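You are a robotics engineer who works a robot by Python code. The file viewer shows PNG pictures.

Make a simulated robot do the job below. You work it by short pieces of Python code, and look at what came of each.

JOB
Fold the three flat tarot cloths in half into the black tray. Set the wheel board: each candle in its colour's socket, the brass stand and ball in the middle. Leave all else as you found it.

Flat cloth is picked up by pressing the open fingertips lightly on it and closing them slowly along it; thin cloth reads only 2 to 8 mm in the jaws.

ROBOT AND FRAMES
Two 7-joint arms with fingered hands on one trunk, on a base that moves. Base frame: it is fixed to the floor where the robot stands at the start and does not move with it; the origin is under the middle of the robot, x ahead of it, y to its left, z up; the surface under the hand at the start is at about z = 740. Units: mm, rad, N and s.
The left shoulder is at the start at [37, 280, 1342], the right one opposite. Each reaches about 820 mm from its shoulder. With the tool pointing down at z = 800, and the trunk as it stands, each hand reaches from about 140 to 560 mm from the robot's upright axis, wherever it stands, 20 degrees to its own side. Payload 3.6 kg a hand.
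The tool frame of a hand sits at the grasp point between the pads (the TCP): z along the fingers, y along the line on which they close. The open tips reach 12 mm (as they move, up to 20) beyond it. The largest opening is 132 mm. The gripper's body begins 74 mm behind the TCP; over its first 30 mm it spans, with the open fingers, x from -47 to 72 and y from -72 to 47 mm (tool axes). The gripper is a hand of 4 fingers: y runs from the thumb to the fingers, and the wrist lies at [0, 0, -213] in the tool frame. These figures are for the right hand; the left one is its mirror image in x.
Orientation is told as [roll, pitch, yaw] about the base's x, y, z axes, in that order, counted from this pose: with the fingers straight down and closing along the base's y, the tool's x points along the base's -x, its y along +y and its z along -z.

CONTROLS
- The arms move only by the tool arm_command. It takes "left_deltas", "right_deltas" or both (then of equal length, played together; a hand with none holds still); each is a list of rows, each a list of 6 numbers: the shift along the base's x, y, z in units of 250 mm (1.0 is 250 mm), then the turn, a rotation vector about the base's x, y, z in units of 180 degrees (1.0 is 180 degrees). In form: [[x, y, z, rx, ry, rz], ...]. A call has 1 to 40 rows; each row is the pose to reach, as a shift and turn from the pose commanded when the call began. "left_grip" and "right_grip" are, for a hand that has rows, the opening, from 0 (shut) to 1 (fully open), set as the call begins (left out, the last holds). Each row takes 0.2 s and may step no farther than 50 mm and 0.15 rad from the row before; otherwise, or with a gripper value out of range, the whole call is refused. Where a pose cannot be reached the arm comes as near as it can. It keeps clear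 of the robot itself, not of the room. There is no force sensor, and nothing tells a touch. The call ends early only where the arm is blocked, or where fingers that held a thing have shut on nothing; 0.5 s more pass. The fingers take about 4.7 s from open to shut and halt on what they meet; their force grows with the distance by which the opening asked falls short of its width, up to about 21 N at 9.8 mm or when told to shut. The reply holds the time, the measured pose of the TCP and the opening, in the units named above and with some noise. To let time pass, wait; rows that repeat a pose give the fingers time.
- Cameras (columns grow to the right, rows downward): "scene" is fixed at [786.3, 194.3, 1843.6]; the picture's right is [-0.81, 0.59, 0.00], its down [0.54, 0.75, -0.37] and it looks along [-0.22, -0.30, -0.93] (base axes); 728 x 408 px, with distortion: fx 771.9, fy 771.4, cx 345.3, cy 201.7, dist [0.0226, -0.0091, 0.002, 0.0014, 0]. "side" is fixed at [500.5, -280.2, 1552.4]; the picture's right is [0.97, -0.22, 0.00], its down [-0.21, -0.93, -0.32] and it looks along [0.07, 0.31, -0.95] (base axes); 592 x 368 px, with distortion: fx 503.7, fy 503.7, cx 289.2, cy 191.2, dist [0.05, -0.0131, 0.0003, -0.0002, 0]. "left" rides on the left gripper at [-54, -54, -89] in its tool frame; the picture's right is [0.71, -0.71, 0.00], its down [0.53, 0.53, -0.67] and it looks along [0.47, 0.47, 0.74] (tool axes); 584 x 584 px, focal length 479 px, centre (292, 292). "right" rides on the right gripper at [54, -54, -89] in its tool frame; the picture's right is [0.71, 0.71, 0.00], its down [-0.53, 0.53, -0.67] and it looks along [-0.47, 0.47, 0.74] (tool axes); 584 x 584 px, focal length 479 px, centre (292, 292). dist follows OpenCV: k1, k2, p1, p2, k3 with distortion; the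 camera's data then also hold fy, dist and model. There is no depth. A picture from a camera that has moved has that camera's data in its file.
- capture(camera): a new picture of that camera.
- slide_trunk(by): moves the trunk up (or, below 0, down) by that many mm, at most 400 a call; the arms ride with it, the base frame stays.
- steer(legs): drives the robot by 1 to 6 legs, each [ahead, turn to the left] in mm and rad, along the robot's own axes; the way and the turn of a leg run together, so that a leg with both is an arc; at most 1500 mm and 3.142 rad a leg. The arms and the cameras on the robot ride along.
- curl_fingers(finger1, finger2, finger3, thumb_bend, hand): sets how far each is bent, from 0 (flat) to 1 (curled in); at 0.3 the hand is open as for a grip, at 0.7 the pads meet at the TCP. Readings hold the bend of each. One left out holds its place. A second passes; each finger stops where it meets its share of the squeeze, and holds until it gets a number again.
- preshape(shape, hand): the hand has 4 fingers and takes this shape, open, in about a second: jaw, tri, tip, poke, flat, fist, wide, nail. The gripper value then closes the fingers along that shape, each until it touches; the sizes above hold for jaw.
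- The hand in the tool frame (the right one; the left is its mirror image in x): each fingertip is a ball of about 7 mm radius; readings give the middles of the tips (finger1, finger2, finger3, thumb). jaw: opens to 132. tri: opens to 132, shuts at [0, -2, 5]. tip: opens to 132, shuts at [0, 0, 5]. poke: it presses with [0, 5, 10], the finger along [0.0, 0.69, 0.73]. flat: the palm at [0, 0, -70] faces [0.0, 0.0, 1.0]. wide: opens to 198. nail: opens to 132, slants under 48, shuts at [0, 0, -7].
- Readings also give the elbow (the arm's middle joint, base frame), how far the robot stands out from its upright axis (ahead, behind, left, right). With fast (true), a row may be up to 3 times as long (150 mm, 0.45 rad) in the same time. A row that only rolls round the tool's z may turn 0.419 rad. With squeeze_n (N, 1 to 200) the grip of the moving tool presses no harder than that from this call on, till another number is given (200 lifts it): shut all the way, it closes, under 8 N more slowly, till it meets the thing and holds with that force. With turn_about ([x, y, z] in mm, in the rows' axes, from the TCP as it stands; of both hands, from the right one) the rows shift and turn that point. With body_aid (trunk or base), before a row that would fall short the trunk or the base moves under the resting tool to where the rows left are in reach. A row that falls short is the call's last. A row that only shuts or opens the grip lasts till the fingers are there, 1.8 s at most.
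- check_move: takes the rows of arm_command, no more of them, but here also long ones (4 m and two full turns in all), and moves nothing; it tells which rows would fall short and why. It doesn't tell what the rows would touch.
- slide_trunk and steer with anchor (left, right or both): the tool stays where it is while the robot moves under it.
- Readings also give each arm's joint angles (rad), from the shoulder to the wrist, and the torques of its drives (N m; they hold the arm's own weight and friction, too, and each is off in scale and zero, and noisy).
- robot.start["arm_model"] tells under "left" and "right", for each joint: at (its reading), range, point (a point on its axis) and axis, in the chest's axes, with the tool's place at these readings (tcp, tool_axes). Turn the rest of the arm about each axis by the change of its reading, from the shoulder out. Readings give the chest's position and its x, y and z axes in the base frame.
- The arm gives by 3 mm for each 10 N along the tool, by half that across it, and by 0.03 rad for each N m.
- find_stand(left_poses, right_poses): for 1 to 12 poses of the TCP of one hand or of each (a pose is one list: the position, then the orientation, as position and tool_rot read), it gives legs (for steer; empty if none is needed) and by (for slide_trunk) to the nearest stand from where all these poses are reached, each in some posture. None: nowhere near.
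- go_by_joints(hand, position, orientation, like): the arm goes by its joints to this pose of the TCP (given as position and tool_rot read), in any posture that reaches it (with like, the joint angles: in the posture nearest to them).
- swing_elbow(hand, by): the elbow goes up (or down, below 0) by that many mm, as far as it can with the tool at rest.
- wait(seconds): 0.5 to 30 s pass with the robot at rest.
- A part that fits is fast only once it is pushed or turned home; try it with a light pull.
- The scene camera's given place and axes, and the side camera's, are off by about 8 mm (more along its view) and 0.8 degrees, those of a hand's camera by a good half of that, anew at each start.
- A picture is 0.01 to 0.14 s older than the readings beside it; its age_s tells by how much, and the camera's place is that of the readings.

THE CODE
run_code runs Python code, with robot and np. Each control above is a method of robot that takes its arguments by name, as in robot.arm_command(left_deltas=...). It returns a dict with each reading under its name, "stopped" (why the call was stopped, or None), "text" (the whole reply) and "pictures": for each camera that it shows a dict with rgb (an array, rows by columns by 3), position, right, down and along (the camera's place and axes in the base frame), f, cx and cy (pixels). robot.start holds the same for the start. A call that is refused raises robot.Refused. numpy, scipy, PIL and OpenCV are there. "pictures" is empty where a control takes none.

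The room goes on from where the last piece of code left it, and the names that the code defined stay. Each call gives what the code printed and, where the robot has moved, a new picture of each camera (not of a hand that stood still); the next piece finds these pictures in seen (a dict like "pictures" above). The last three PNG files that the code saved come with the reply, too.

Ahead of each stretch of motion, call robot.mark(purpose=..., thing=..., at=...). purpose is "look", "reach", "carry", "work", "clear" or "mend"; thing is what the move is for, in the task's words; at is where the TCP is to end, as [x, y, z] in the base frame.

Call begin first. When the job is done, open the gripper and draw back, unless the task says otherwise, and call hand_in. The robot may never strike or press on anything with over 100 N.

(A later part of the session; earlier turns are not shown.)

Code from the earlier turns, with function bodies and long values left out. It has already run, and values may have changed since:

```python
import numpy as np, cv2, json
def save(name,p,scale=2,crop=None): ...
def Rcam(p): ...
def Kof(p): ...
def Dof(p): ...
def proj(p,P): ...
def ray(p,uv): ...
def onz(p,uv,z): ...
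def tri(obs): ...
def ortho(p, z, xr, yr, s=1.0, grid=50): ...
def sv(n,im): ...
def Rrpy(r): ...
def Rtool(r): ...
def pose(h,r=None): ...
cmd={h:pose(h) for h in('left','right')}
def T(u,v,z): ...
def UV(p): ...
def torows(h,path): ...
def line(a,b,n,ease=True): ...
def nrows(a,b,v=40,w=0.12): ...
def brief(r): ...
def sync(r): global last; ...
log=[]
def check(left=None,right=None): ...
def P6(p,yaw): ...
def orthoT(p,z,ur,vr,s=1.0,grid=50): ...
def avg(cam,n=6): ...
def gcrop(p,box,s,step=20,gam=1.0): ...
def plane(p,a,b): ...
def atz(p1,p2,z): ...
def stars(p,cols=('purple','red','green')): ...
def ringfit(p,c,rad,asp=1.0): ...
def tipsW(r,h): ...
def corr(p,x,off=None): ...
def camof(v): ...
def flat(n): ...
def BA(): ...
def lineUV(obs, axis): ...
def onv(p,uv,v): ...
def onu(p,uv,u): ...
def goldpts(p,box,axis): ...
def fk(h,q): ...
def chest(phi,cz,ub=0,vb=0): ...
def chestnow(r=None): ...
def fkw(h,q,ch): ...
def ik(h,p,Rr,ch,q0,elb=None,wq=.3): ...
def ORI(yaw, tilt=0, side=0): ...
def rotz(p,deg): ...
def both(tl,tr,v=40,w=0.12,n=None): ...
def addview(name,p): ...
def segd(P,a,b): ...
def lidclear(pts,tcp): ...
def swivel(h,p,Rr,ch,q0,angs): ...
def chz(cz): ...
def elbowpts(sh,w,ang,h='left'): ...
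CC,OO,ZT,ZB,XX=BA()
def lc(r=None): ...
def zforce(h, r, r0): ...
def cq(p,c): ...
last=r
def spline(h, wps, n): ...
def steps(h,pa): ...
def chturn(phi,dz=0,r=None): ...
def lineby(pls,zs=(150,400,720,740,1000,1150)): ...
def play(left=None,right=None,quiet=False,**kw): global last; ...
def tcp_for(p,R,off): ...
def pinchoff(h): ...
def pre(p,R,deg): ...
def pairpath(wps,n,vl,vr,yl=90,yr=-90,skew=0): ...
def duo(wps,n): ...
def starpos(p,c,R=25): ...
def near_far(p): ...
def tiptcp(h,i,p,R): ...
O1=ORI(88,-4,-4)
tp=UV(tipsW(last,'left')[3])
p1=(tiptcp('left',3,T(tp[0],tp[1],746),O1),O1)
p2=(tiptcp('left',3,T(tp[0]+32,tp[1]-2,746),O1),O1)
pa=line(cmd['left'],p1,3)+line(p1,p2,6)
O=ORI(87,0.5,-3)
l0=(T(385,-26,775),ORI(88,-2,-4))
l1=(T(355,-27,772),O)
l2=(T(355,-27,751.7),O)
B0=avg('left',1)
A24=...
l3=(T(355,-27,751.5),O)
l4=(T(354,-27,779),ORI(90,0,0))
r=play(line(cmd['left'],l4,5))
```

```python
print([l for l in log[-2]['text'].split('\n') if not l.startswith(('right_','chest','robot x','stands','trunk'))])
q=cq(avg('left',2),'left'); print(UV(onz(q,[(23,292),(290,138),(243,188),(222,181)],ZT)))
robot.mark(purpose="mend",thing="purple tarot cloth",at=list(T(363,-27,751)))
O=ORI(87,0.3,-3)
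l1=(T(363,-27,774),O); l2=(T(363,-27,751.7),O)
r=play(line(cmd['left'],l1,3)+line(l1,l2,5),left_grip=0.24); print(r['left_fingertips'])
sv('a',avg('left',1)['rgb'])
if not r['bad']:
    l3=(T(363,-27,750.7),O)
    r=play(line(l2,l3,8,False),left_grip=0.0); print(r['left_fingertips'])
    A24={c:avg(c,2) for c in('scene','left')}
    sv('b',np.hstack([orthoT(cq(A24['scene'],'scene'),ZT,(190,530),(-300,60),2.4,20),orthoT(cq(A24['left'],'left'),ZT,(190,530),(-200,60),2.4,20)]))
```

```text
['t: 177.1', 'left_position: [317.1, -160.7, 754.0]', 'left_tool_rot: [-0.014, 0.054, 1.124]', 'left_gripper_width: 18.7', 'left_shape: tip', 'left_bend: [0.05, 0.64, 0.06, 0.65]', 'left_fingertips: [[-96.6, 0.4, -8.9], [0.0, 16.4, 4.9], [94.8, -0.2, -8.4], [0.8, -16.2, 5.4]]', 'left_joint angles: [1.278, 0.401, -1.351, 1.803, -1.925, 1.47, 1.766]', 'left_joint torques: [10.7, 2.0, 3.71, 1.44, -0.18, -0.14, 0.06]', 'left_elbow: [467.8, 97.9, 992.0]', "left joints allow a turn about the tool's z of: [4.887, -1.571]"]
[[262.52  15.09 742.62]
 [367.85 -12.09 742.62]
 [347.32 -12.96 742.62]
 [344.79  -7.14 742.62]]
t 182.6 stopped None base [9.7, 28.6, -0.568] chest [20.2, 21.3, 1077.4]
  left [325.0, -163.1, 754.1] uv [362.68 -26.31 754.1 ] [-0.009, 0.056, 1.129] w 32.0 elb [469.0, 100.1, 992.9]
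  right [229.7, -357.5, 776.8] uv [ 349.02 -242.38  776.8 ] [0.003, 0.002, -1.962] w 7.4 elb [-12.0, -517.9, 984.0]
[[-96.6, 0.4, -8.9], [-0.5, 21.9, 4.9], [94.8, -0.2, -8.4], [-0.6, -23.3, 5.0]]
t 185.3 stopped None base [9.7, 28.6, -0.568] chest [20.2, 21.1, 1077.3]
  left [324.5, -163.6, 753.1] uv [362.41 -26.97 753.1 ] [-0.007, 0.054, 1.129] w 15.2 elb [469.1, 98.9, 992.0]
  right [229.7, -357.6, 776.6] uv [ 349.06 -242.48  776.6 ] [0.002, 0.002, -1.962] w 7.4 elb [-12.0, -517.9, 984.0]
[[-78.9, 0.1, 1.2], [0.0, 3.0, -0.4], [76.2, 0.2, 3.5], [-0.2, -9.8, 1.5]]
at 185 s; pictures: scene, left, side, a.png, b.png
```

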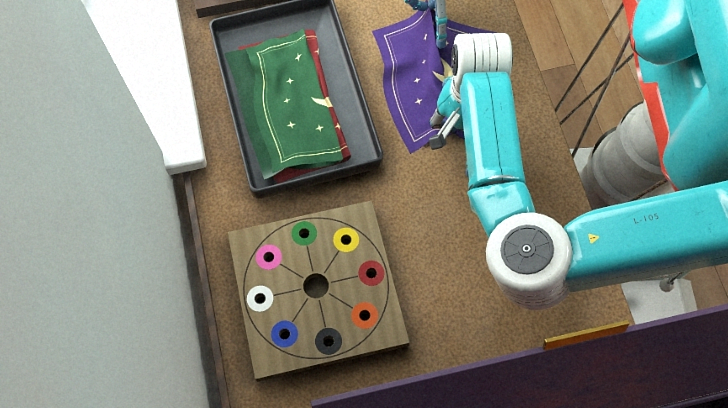

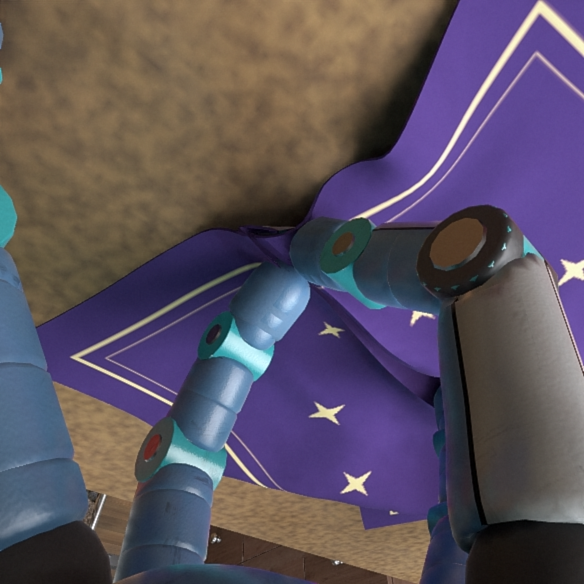

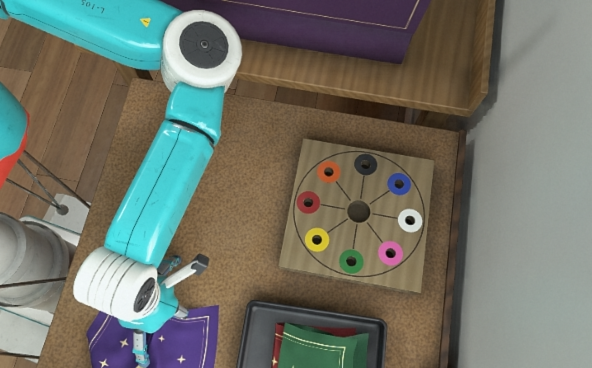

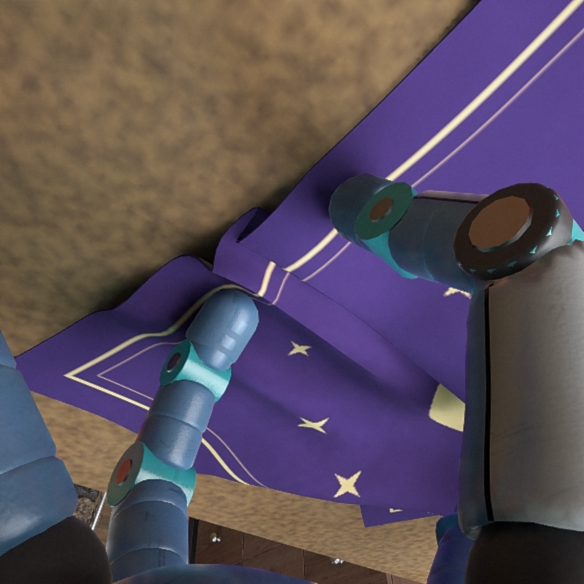

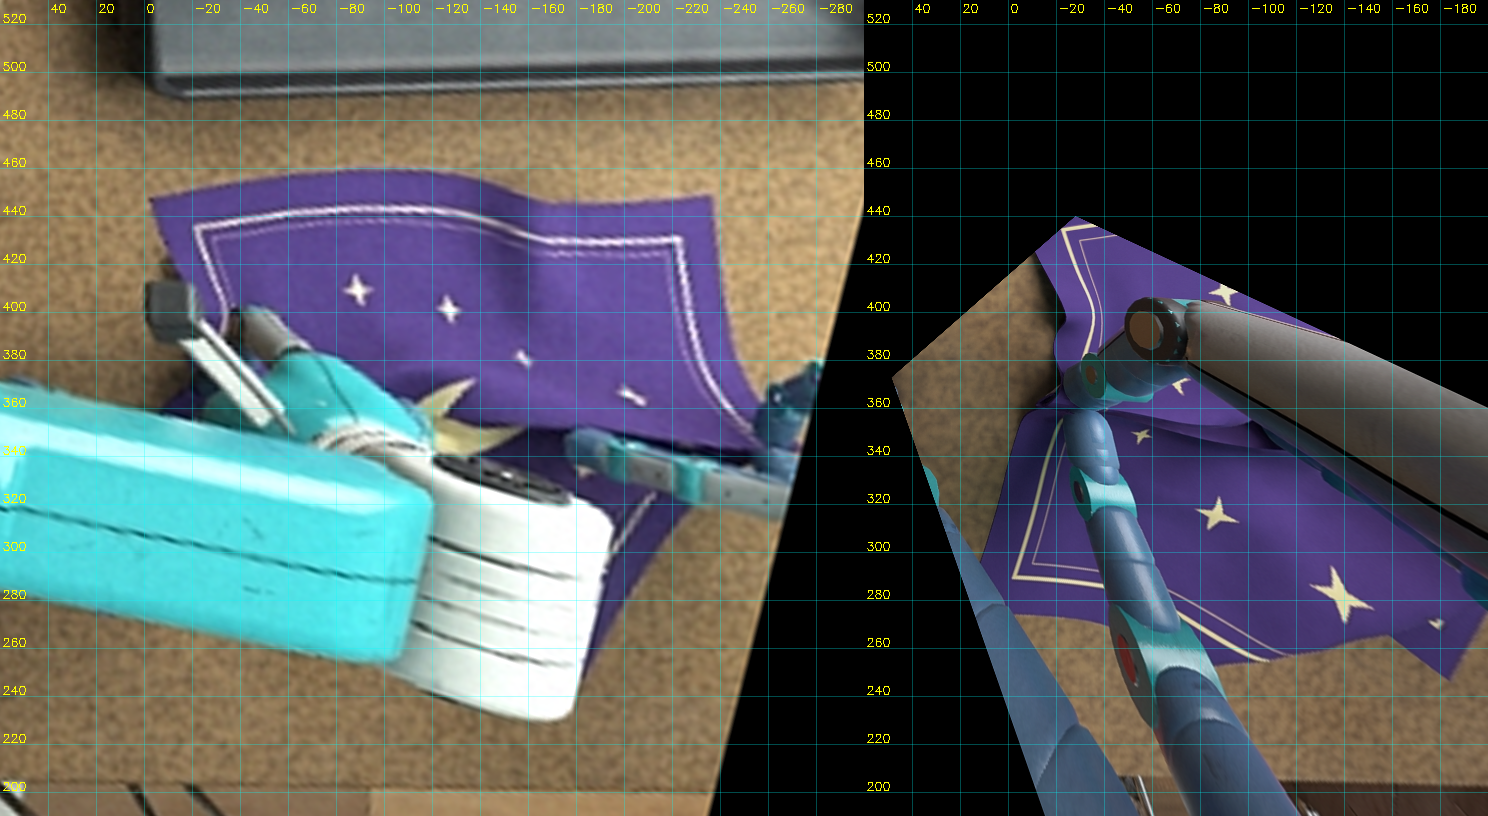

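```python
robot.mark(purpose="work",thing="purple tarot cloth",at=list(T(450,-246,925)))
a,b=both((T(362,-28,800),ORI(90)),(T(355,-243,800),ORI(-90)),n=6)
r=play(a,b); print(r['left_fingertips'],r['right_fingertips'])
sv('a',avg('left',1)['rgb'])
if not r['bad'] and r['left_gripper_width']>3:
    oL,oR=pinchoff('left'),pinchoff('right'); print(oL,oR)
    a,b=duo([(.55,(375,-28,880),(372,-244,880),8),(1,(455,-30,925),(455,-246,925),20)],13)
    t=check(a,b); print(steps('left',a),t)
    if t.startswith('every'): r=play(a,b); lc()
```

```text
t 187.0 stopped None base [9.7, 28.6, -0.568] chest [20.5, 21.0, 1077.3]
  left [323.7, -163.6, 800.3] uv [361.67 -27.27 800.3 ] [0.003, 0.0, 1.176] w 14.8 elb [470.0, 86.0, 1019.0]
  right [234.3, -359.8, 800.1] uv [ 354.15 -242.75  800.1 ] [0.002, 0.0, -1.962] w 7.4 elb [-6.9, -520.1, 996.0]
[[-75.9, -0.3, 4.4], [0.0, 3.0, -0.4], [76.2, 0.2, 3.5], [-0.2, -9.8, 1.5]] [[75.0, 0.0, 3.3], [0.1, 7.5, 2.6], [-75.4, -0.1, 3.6], [-0.2, -4.7, 2.6]]
[ 0.  -3.4  0. ] [0.  1.4 0. ]
(np.float64(18.2), 0.042) every row is in reach
left fingertips at the last pose, as now bent (base frame): [[436.0, -131.0, 920.0], [403.0, -200.0, 923.0], [378.0, -271.0, 920.0], [415.0, -204.0, 926.0]]
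right fingertips at the last pose, as now bent (base frame): [[354.0, -332.0, 921.0], [332.0, -404.0, 925.0], [297.0, -471.0, 921.0], [321.0, -399.0, 920.0]]
t 190.1 stopped None base [9.7, 28.6, -0.568] chest [20.4, 20.8, 1077.3]
  left [406.1, -200.2, 924.0] uv [451.8  -29.55 924.  ] [-0.351, -0.002, 1.178] w 14.8 elb [478.0, 81.2, 1109.3]
  right [324.5, -400.3, 924.5] uv [ 452.99 -245.65  924.5 ] [0.351, 0.002, -1.964] w 7.4 elb [20.1, -523.0, 1053.0]
  lid clear 46 elbow uv [ 410.  257. 1109.] swivel 1 q [1.614, 0.48, -1.211, 1.766, -1.871, 1.696, 1.754]
at 190 s; pictures: scene, right, left, side, a.png
```

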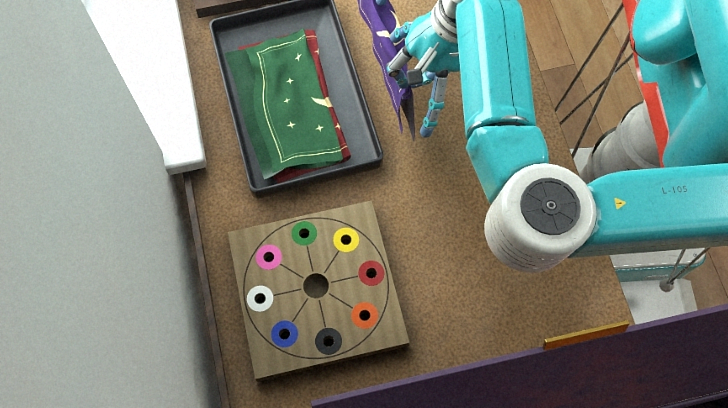

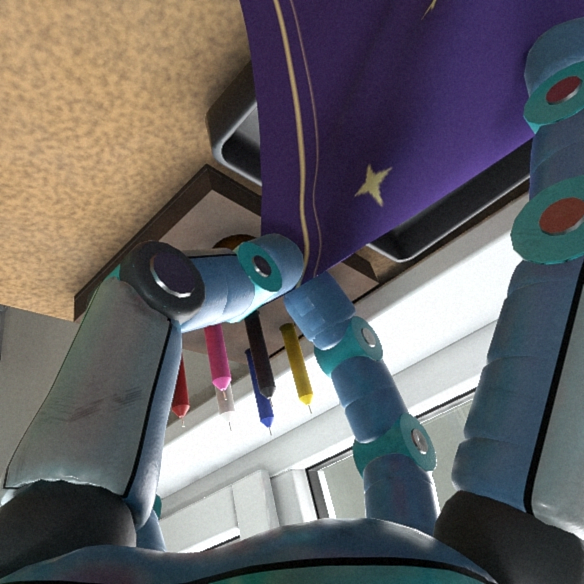

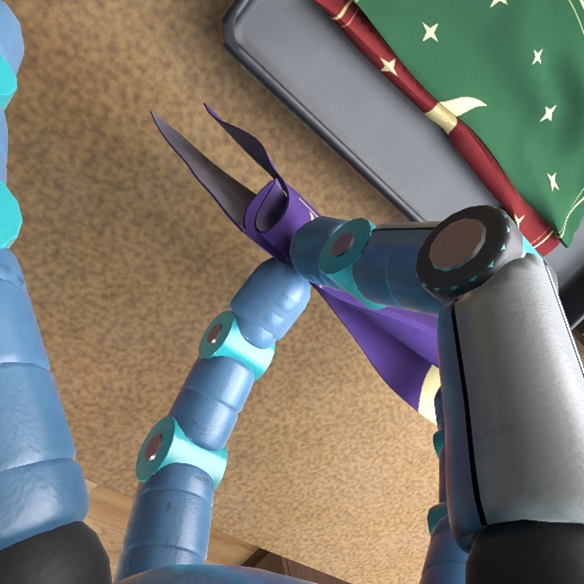

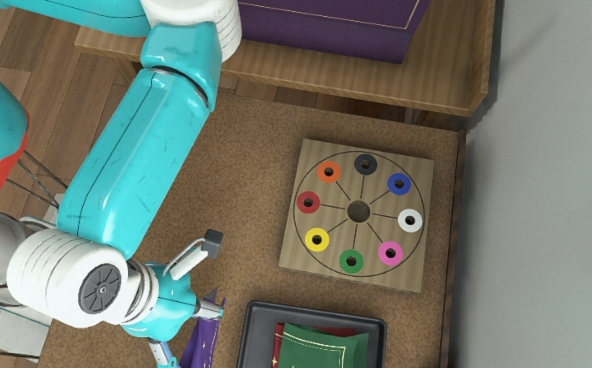

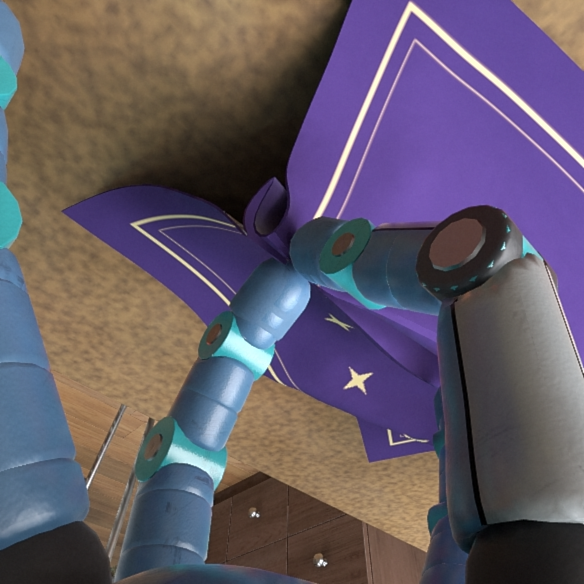

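```python
A25={c:avg(c,3) for c in('scene','left','side','right')}
qs,ql,qd=cq(A25['scene'],'scene'),cq(A25['left'],'left'),cq(A25['side'],'side')
sv('a',gcrop(A25['scene'],(330,0,470,160),6,10,gam=.7)); sv('b',gcrop(A25['left'],(120,80,450,430),3,20,gam=.6)); sv('c',gcrop(A25['side'],(160,270,260,368),8,10,gam=.7))
print('near',UV(tri([(qs,(414,141)),(ql,(151,110))])[0]),'far',UV(tri([(qs,(402,135)),(ql,(204,102))])[0]))
```

```text
near [451.08  12.91 818.41] far [466.53   0.02 821.08]
at 192 s; pictures: a.png, b.png, c.png
```

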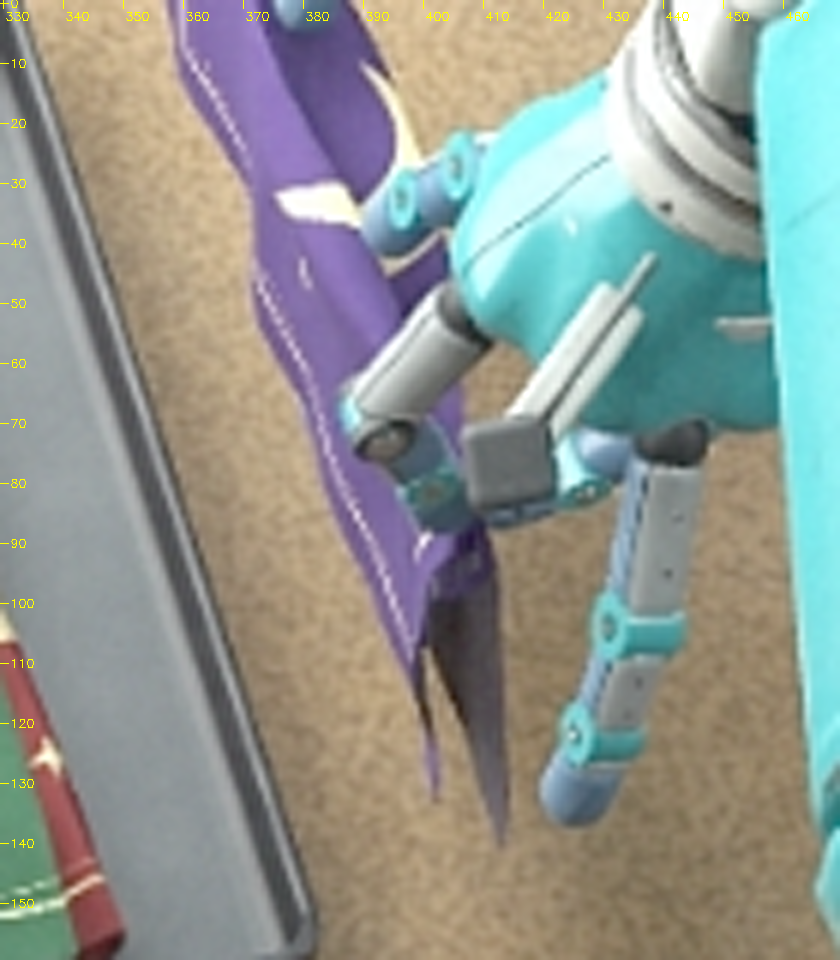

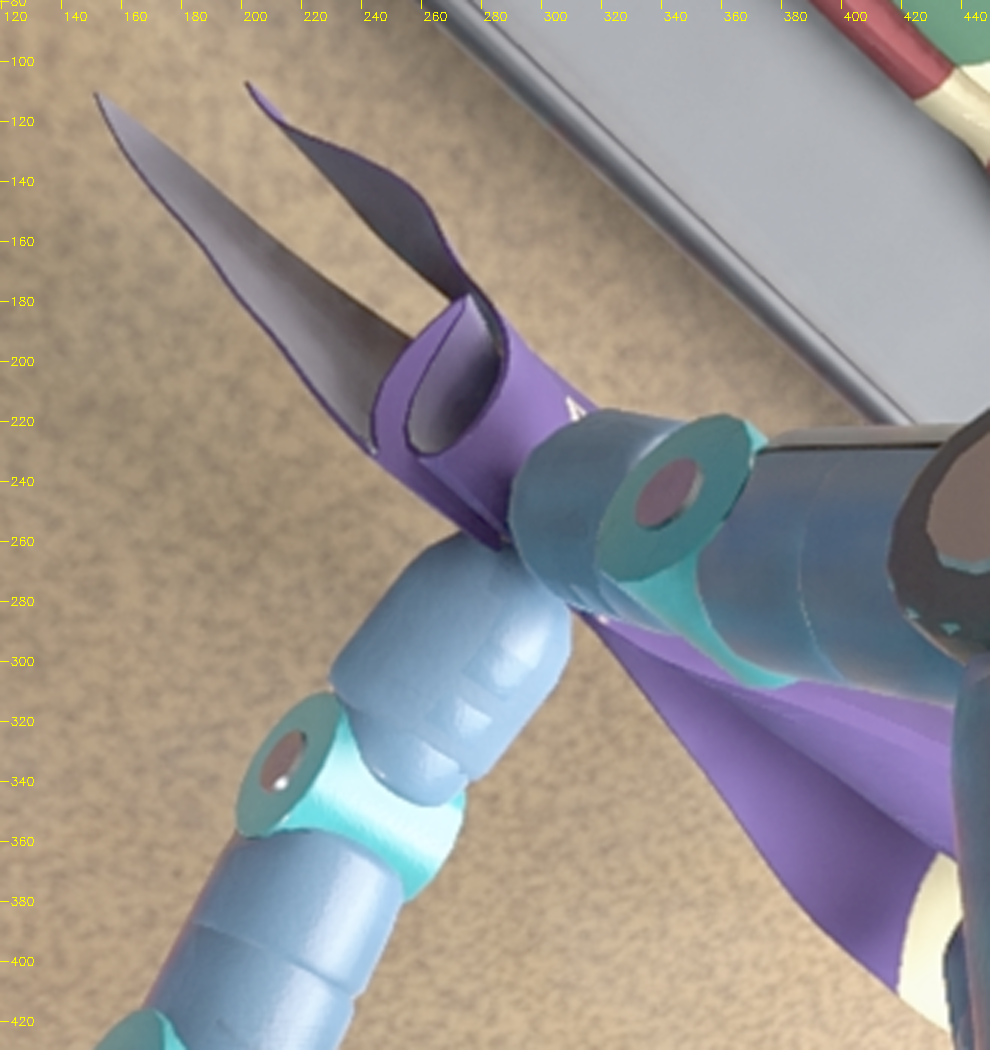

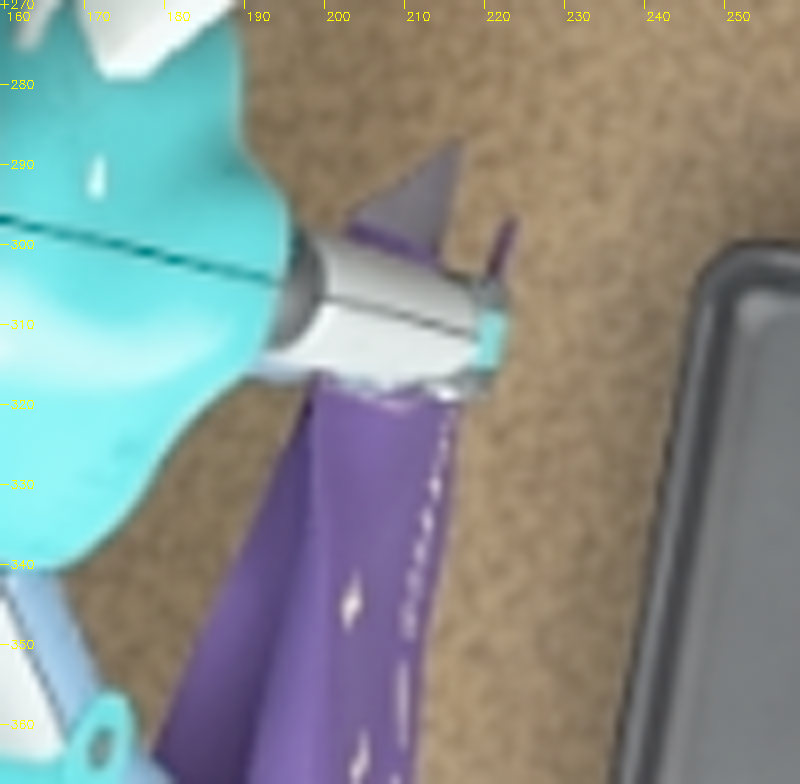

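```python
oL,oR=pinchoff('left'),pinchoff('right')
robot.mark(purpose="carry",thing="purple tarot cloth",at=list(T(548,-257,790)))
a,b=duo([(.55,(595,-41,912),(595,-256,925),29),(1,(683,-43,878),(683,-257,902),37)],13)
t=check(a,b); print(steps('left',a),t)
if t.startswith('every'): r=play(a,b); lc()
A26={c:avg(c,2) for c in('scene','left')}
sv('a',gcrop(A26['scene'],(190,0,380,200),5.5,10,gam=.7))
```

```text
(np.float64(22.2), 0.028) every row is in reach
left fingertips at the last pose, as now bent (base frame): [[643.0, -231.0, 873.0], [609.0, -299.0, 874.0], [585.0, -371.0, 873.0], [620.0, -304.0, 880.0]]
right fingertips at the last pose, as now bent (base frame): [[562.0, -430.0, 898.0], [539.0, -501.0, 904.0], [504.0, -569.0, 898.0], [529.0, -497.0, 896.0]]
t 195.0 stopped None base [9.7, 28.6, -0.568] chest [20.9, 20.7, 1076.7]
  left [612.0, -299.9, 876.1] uv [680.18 -42.87 876.1 ] [-0.647, 0.002, 1.181] w 14.4 elb [446.1, 34.1, 1076.1]
  right [531.1, -497.7, 901.0] uv [ 681.13 -256.57  901.  ] [0.649, -0.003, -1.962] w 7.4 elb [123.9, -453.0, 1043.0]
  lid clear 53 elbow uv [ 399.  202. 1076.] swivel -3 q [1.585, 0.281, -1.358, 0.916, -2.176, 1.222, 1.264]
at 195 s; pictures: scene, right, left, side, a.png
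```

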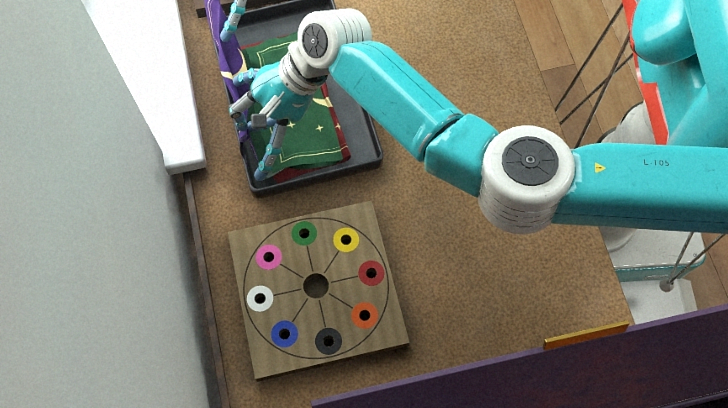

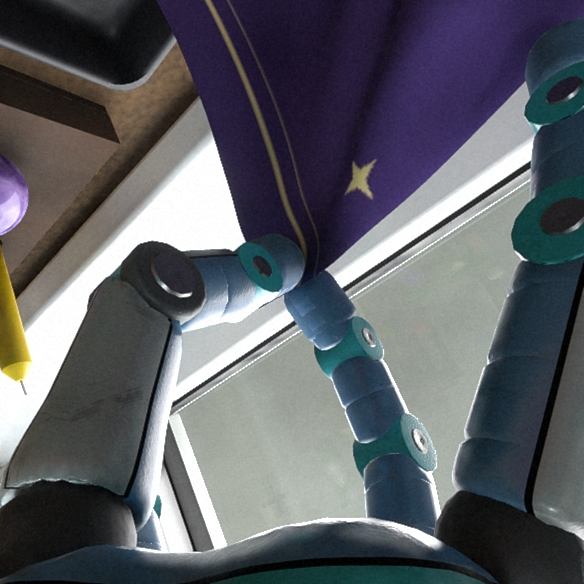

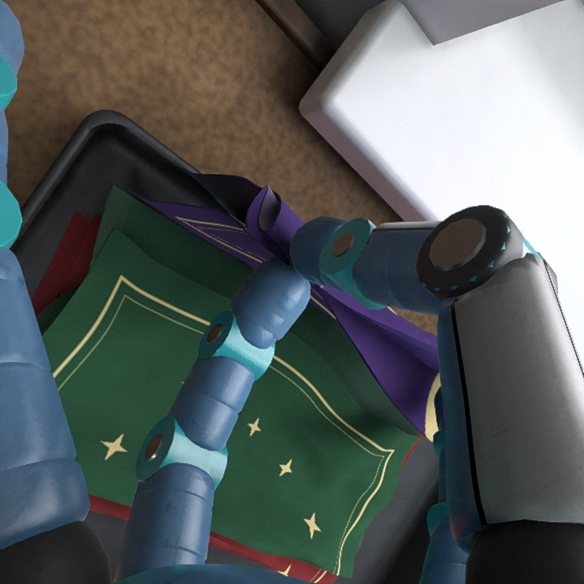

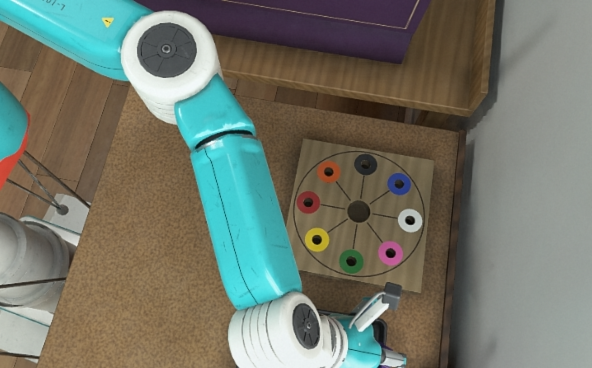

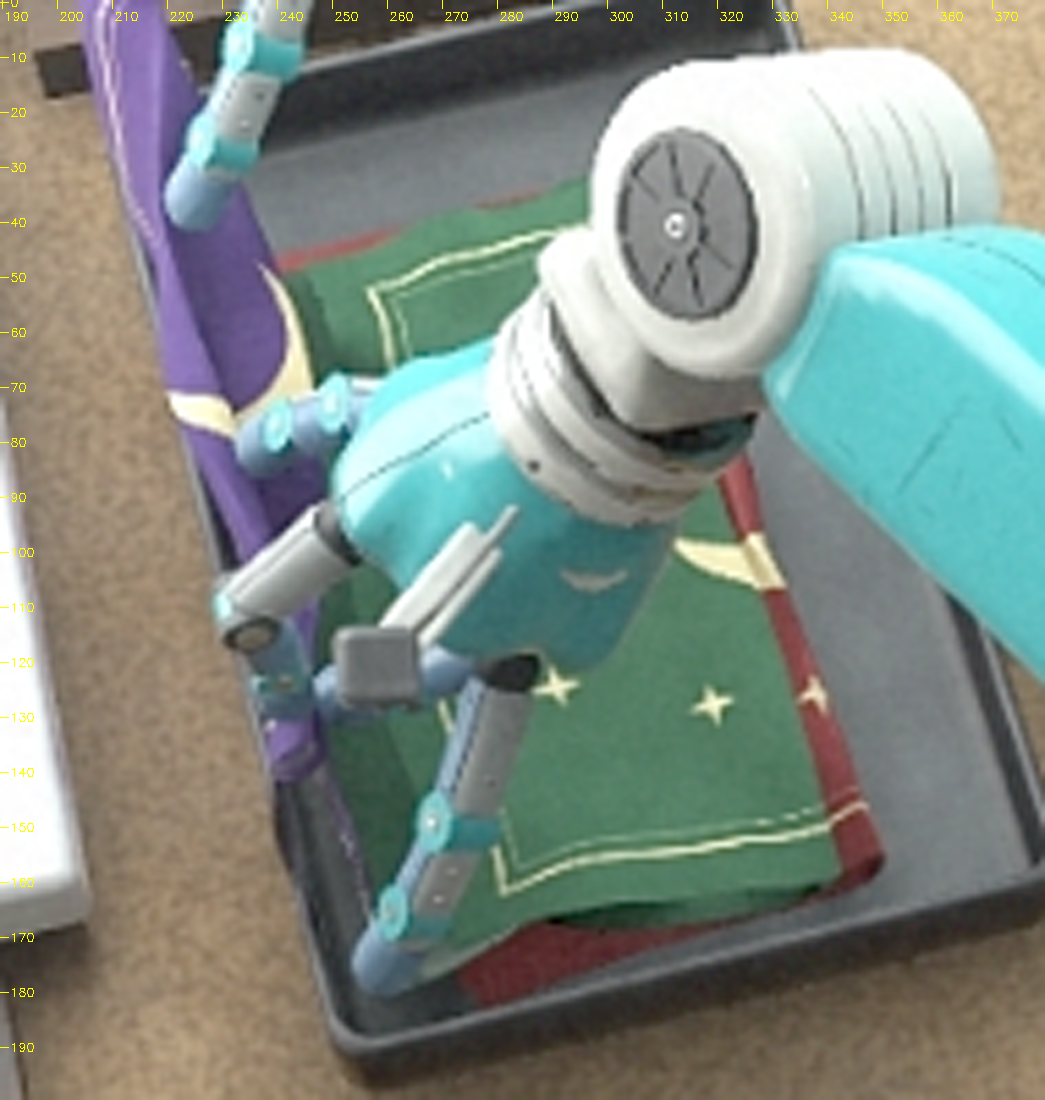

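```python
B0={c:avg(c,3) for c in ('scene','side','left','right')}
sv('a',B0['scene']['rgb']); sv('b',B0['side']['rgb'])
print(UV(cmd['left'][0]) if isinstance(cmd['left'],(tuple,list)) else cmd['left'])
```

```text
[680.28 -43.   875.95]
at 196 s; pictures: a.png, b.png
```

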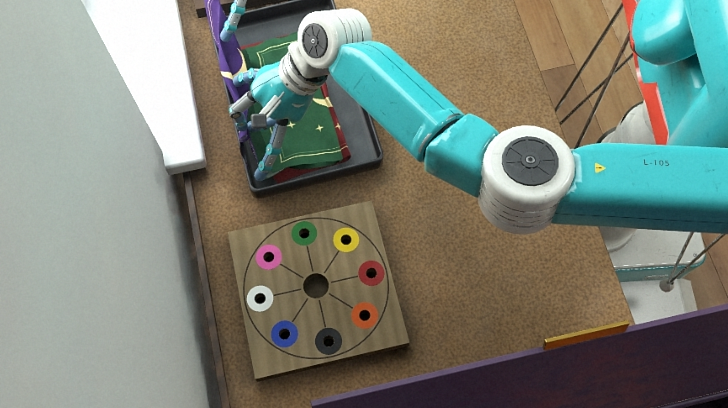

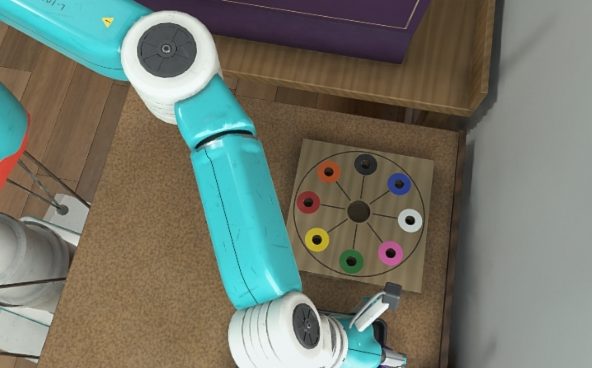

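```python
sv('a',B0['left']['rgb']); sv('b',B0['right']['rgb'])
sv('c',gcrop(B0['scene'],(180,0,420,220),4,20,0.7))
print(oL,oR)
```

```text
[ 0.  -3.4  0. ] [0.  1.4 0. ]
at 196 s; pictures: a.png, b.png, c.png
```

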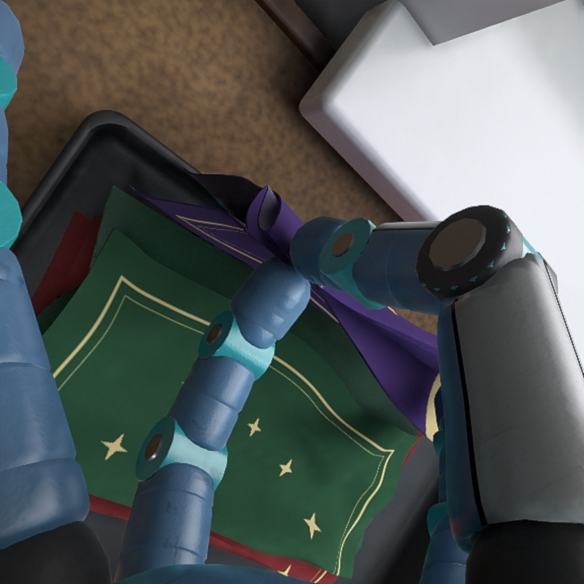

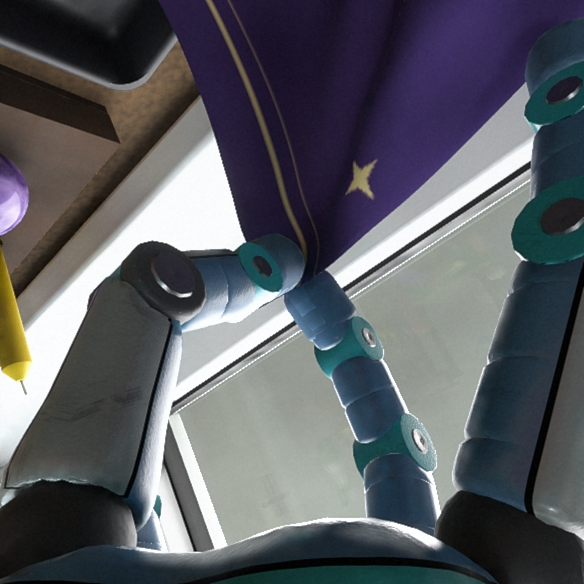

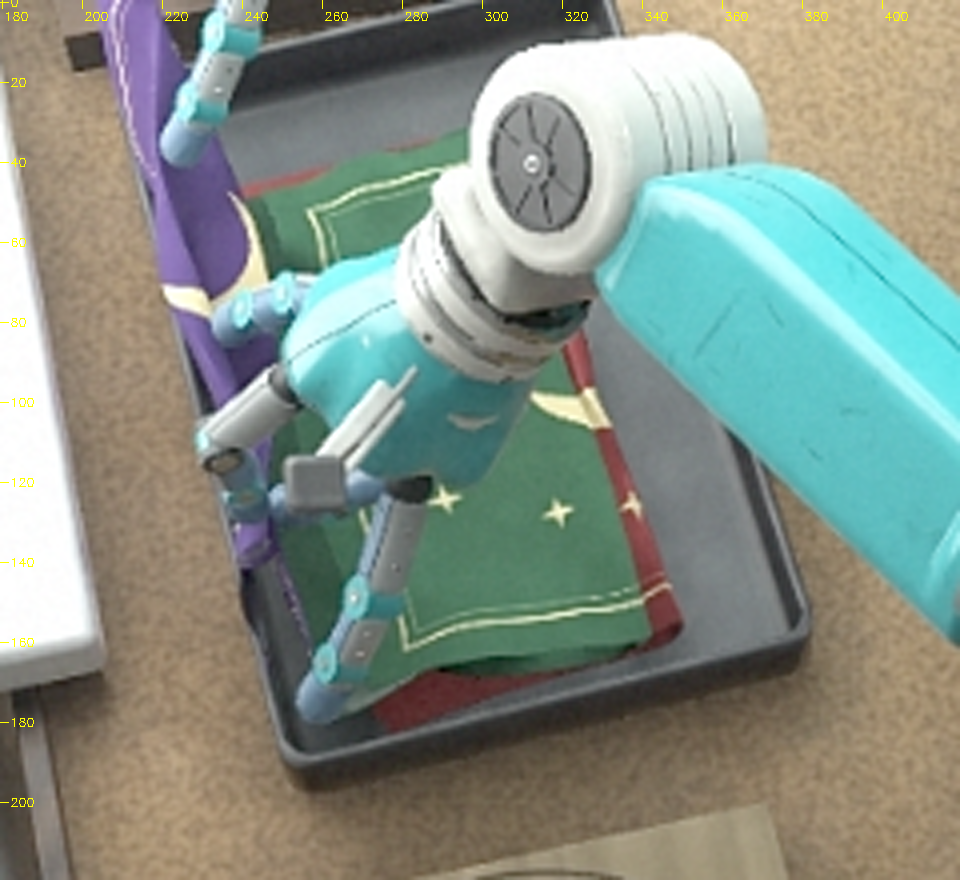

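```python
a,b=duo([(.12,(672,-43,873),(670,-257,897),37),(.28,(662,-43,855),(660,-257,876),34),(.62,(618,-42,825),(611,-257,837),24),(1,(563,-42,788),(546,-257,790),12)],17)
print(check(a,b)); print(lc())
robot.mark(purpose="carry",thing="purple tarot cloth, folded, into the black tray",at=list(map(float,T(563,-42,788))))
r=play(left=a,right=b)
B1={c:avg(c,3) for c in ('scene','left','right')}
sv('a',orthoT(B1['scene'],753,(470,740),(-330,40),2.5,50))
```

```text
every row is in reach
left fingertips at the last pose, as now bent (base frame): [[531.0, -183.0, 783.0], [498.0, -252.0, 787.0], [472.0, -323.0, 783.0], [510.0, -257.0, 787.0]]
right fingertips at the last pose, as now bent (base frame): [[434.0, -376.0, 786.0], [412.0, -449.0, 789.0], [376.0, -516.0, 786.0], [400.0, -444.0, 786.0]]
  lid clear 53 elbow uv [ 399.  202. 1076.] swivel -3 q [1.585, 0.281, -1.358, 0.916, -2.176, 1.222, 1.264]
None
t 200.2 stopped None base [9.7, 28.6, -0.568] chest [20.7, 20.7, 1077.9]
  left [501.2, -252.9, 786.9] uv [559.83 -41.85 786.9 ] [-0.211, 0.0, 1.18] w 13.7 elb [452.2, 52.1, 1034.1]
  right [404.2, -445.3, 790.1] uv [ 543.84 -256.72  790.1 ] [0.211, -0.002, -1.962] w 7.4 elb [77.0, -477.9, 998.1]
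at 200 s; pictures: scene, right, left, side, a.png
```

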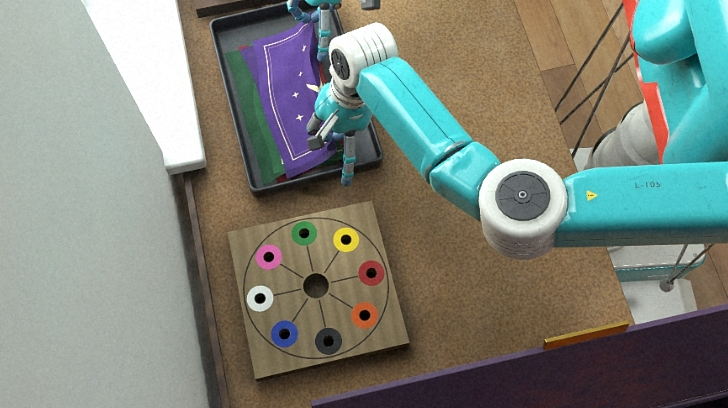

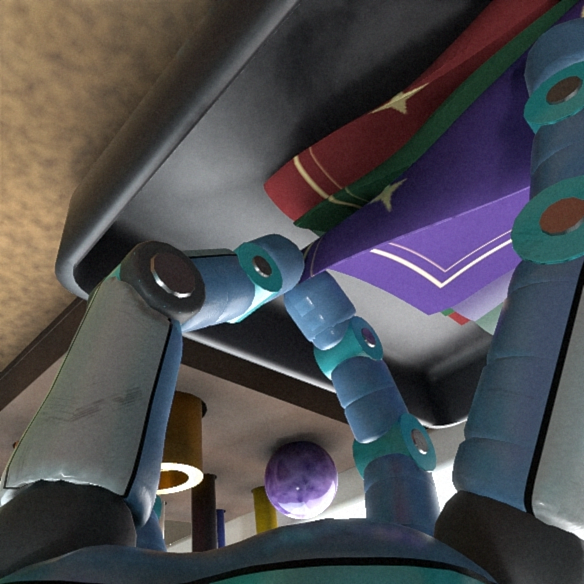

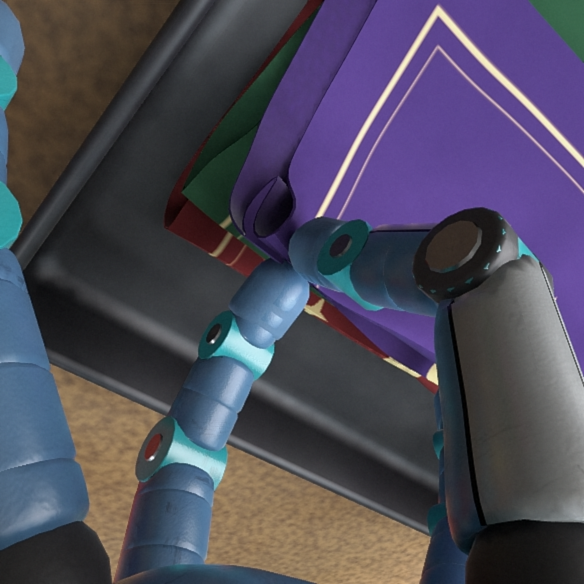

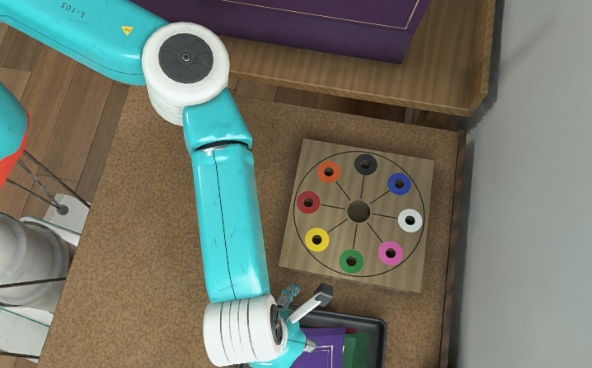

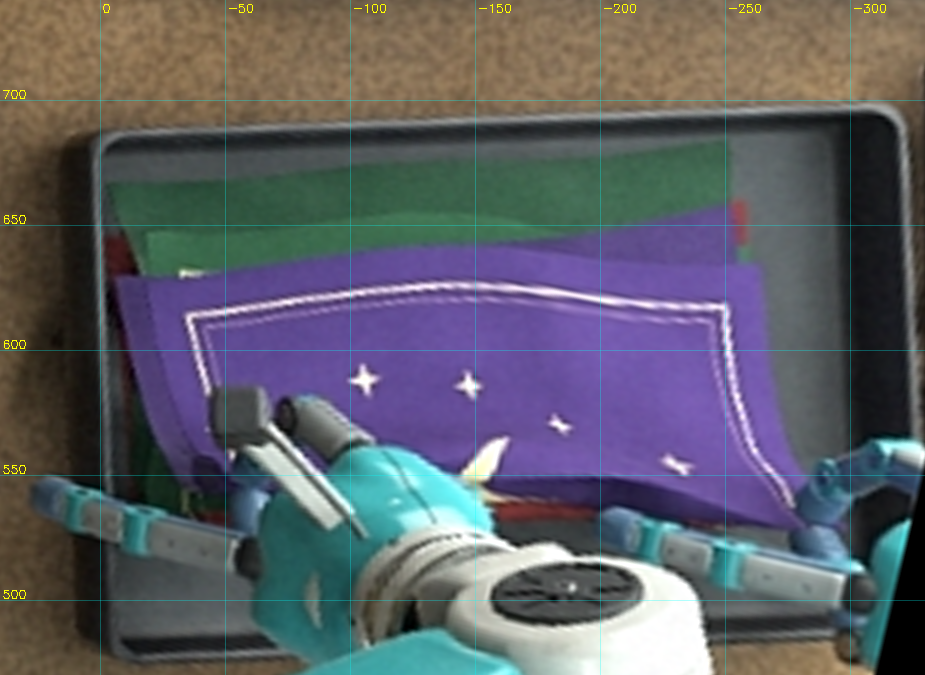

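```python
pl,Rl=cmd['left']; pr,Rr=cmd['right']
up=np.array([0,0,75.])
a=[(pl,Rl)]*4+line((pl,Rl),(pl+up,Rl),5)
b=[(pr,Rr)]*4+line((pr,Rr),(pr+up,Rr),5)
print(check(a,b))
robot.mark(purpose="clear",thing="purple tarot cloth",at=list(map(float,pl+up)))
r=play(left=a,right=b,left_grip=0.25,right_grip=0.25)
B2={c:avg(c,4) for c in ('scene','left','right','side')}
sv('a',orthoT(B2['scene'],753,(470,740),(-330,40),2.5,50))
```

```text
every row is in reach
left fingertips at the last pose, as now bent (base frame): [[531.0, -183.0, 858.0], [498.0, -252.0, 861.0], [472.0, -323.0, 858.0], [510.0, -257.0, 862.0]]
right fingertips at the last pose, as now bent (base frame): [[434.0, -376.0, 861.0], [411.0, -448.0, 864.0], [376.0, -516.0, 861.0], [400.0, -444.0, 861.0]]
t 203.3 stopped None base [9.7, 28.6, -0.568] chest [20.7, 20.8, 1077.1]
  left [501.0, -252.8, 862.5] uv [559.61 -41.83 862.5 ] [-0.211, 0.002, 1.18] w 32.4 elb [460.9, 55.0, 1073.8]
  right [403.8, -445.4, 864.7] uv [ 543.51 -256.97  864.7 ] [0.211, 0.0, -1.962] w 32.4 elb [81.0, -487.0, 1037.1]
at 203 s; pictures: scene, right, left, side, a.png
```

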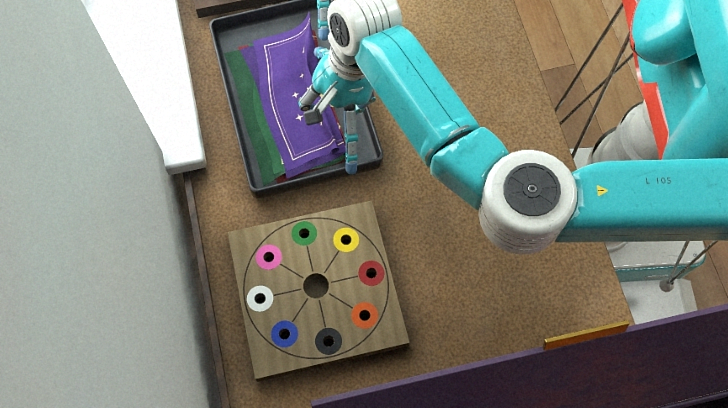

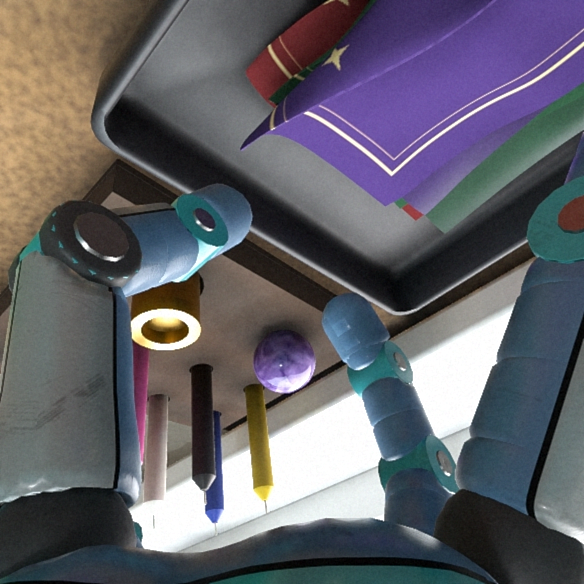

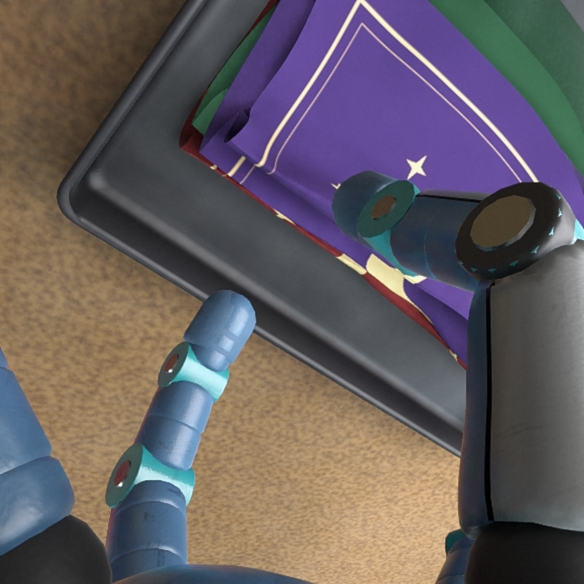

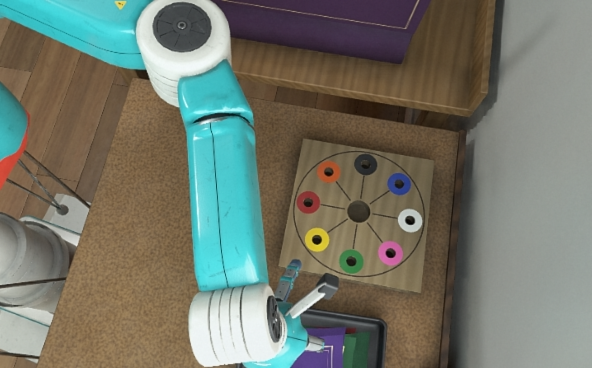

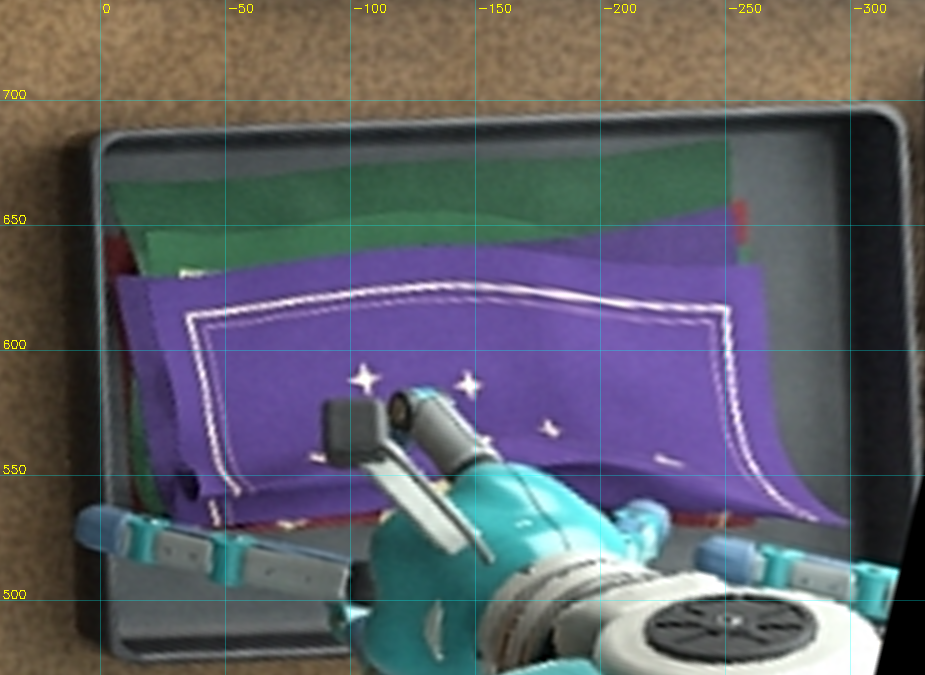

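```python
sv('a',gcrop(B2['left'],(150,0,500,380),2.6,50,0.7))
sv('b',gcrop(B2['right'],(200,0,584,260),2.6,50,0.7))
sv('c',gcrop(B2['scene'],(200,0,400,200),4.5,20,0.7))
```

```text
at 203 s; pictures: a.png, b.png, c.png
```

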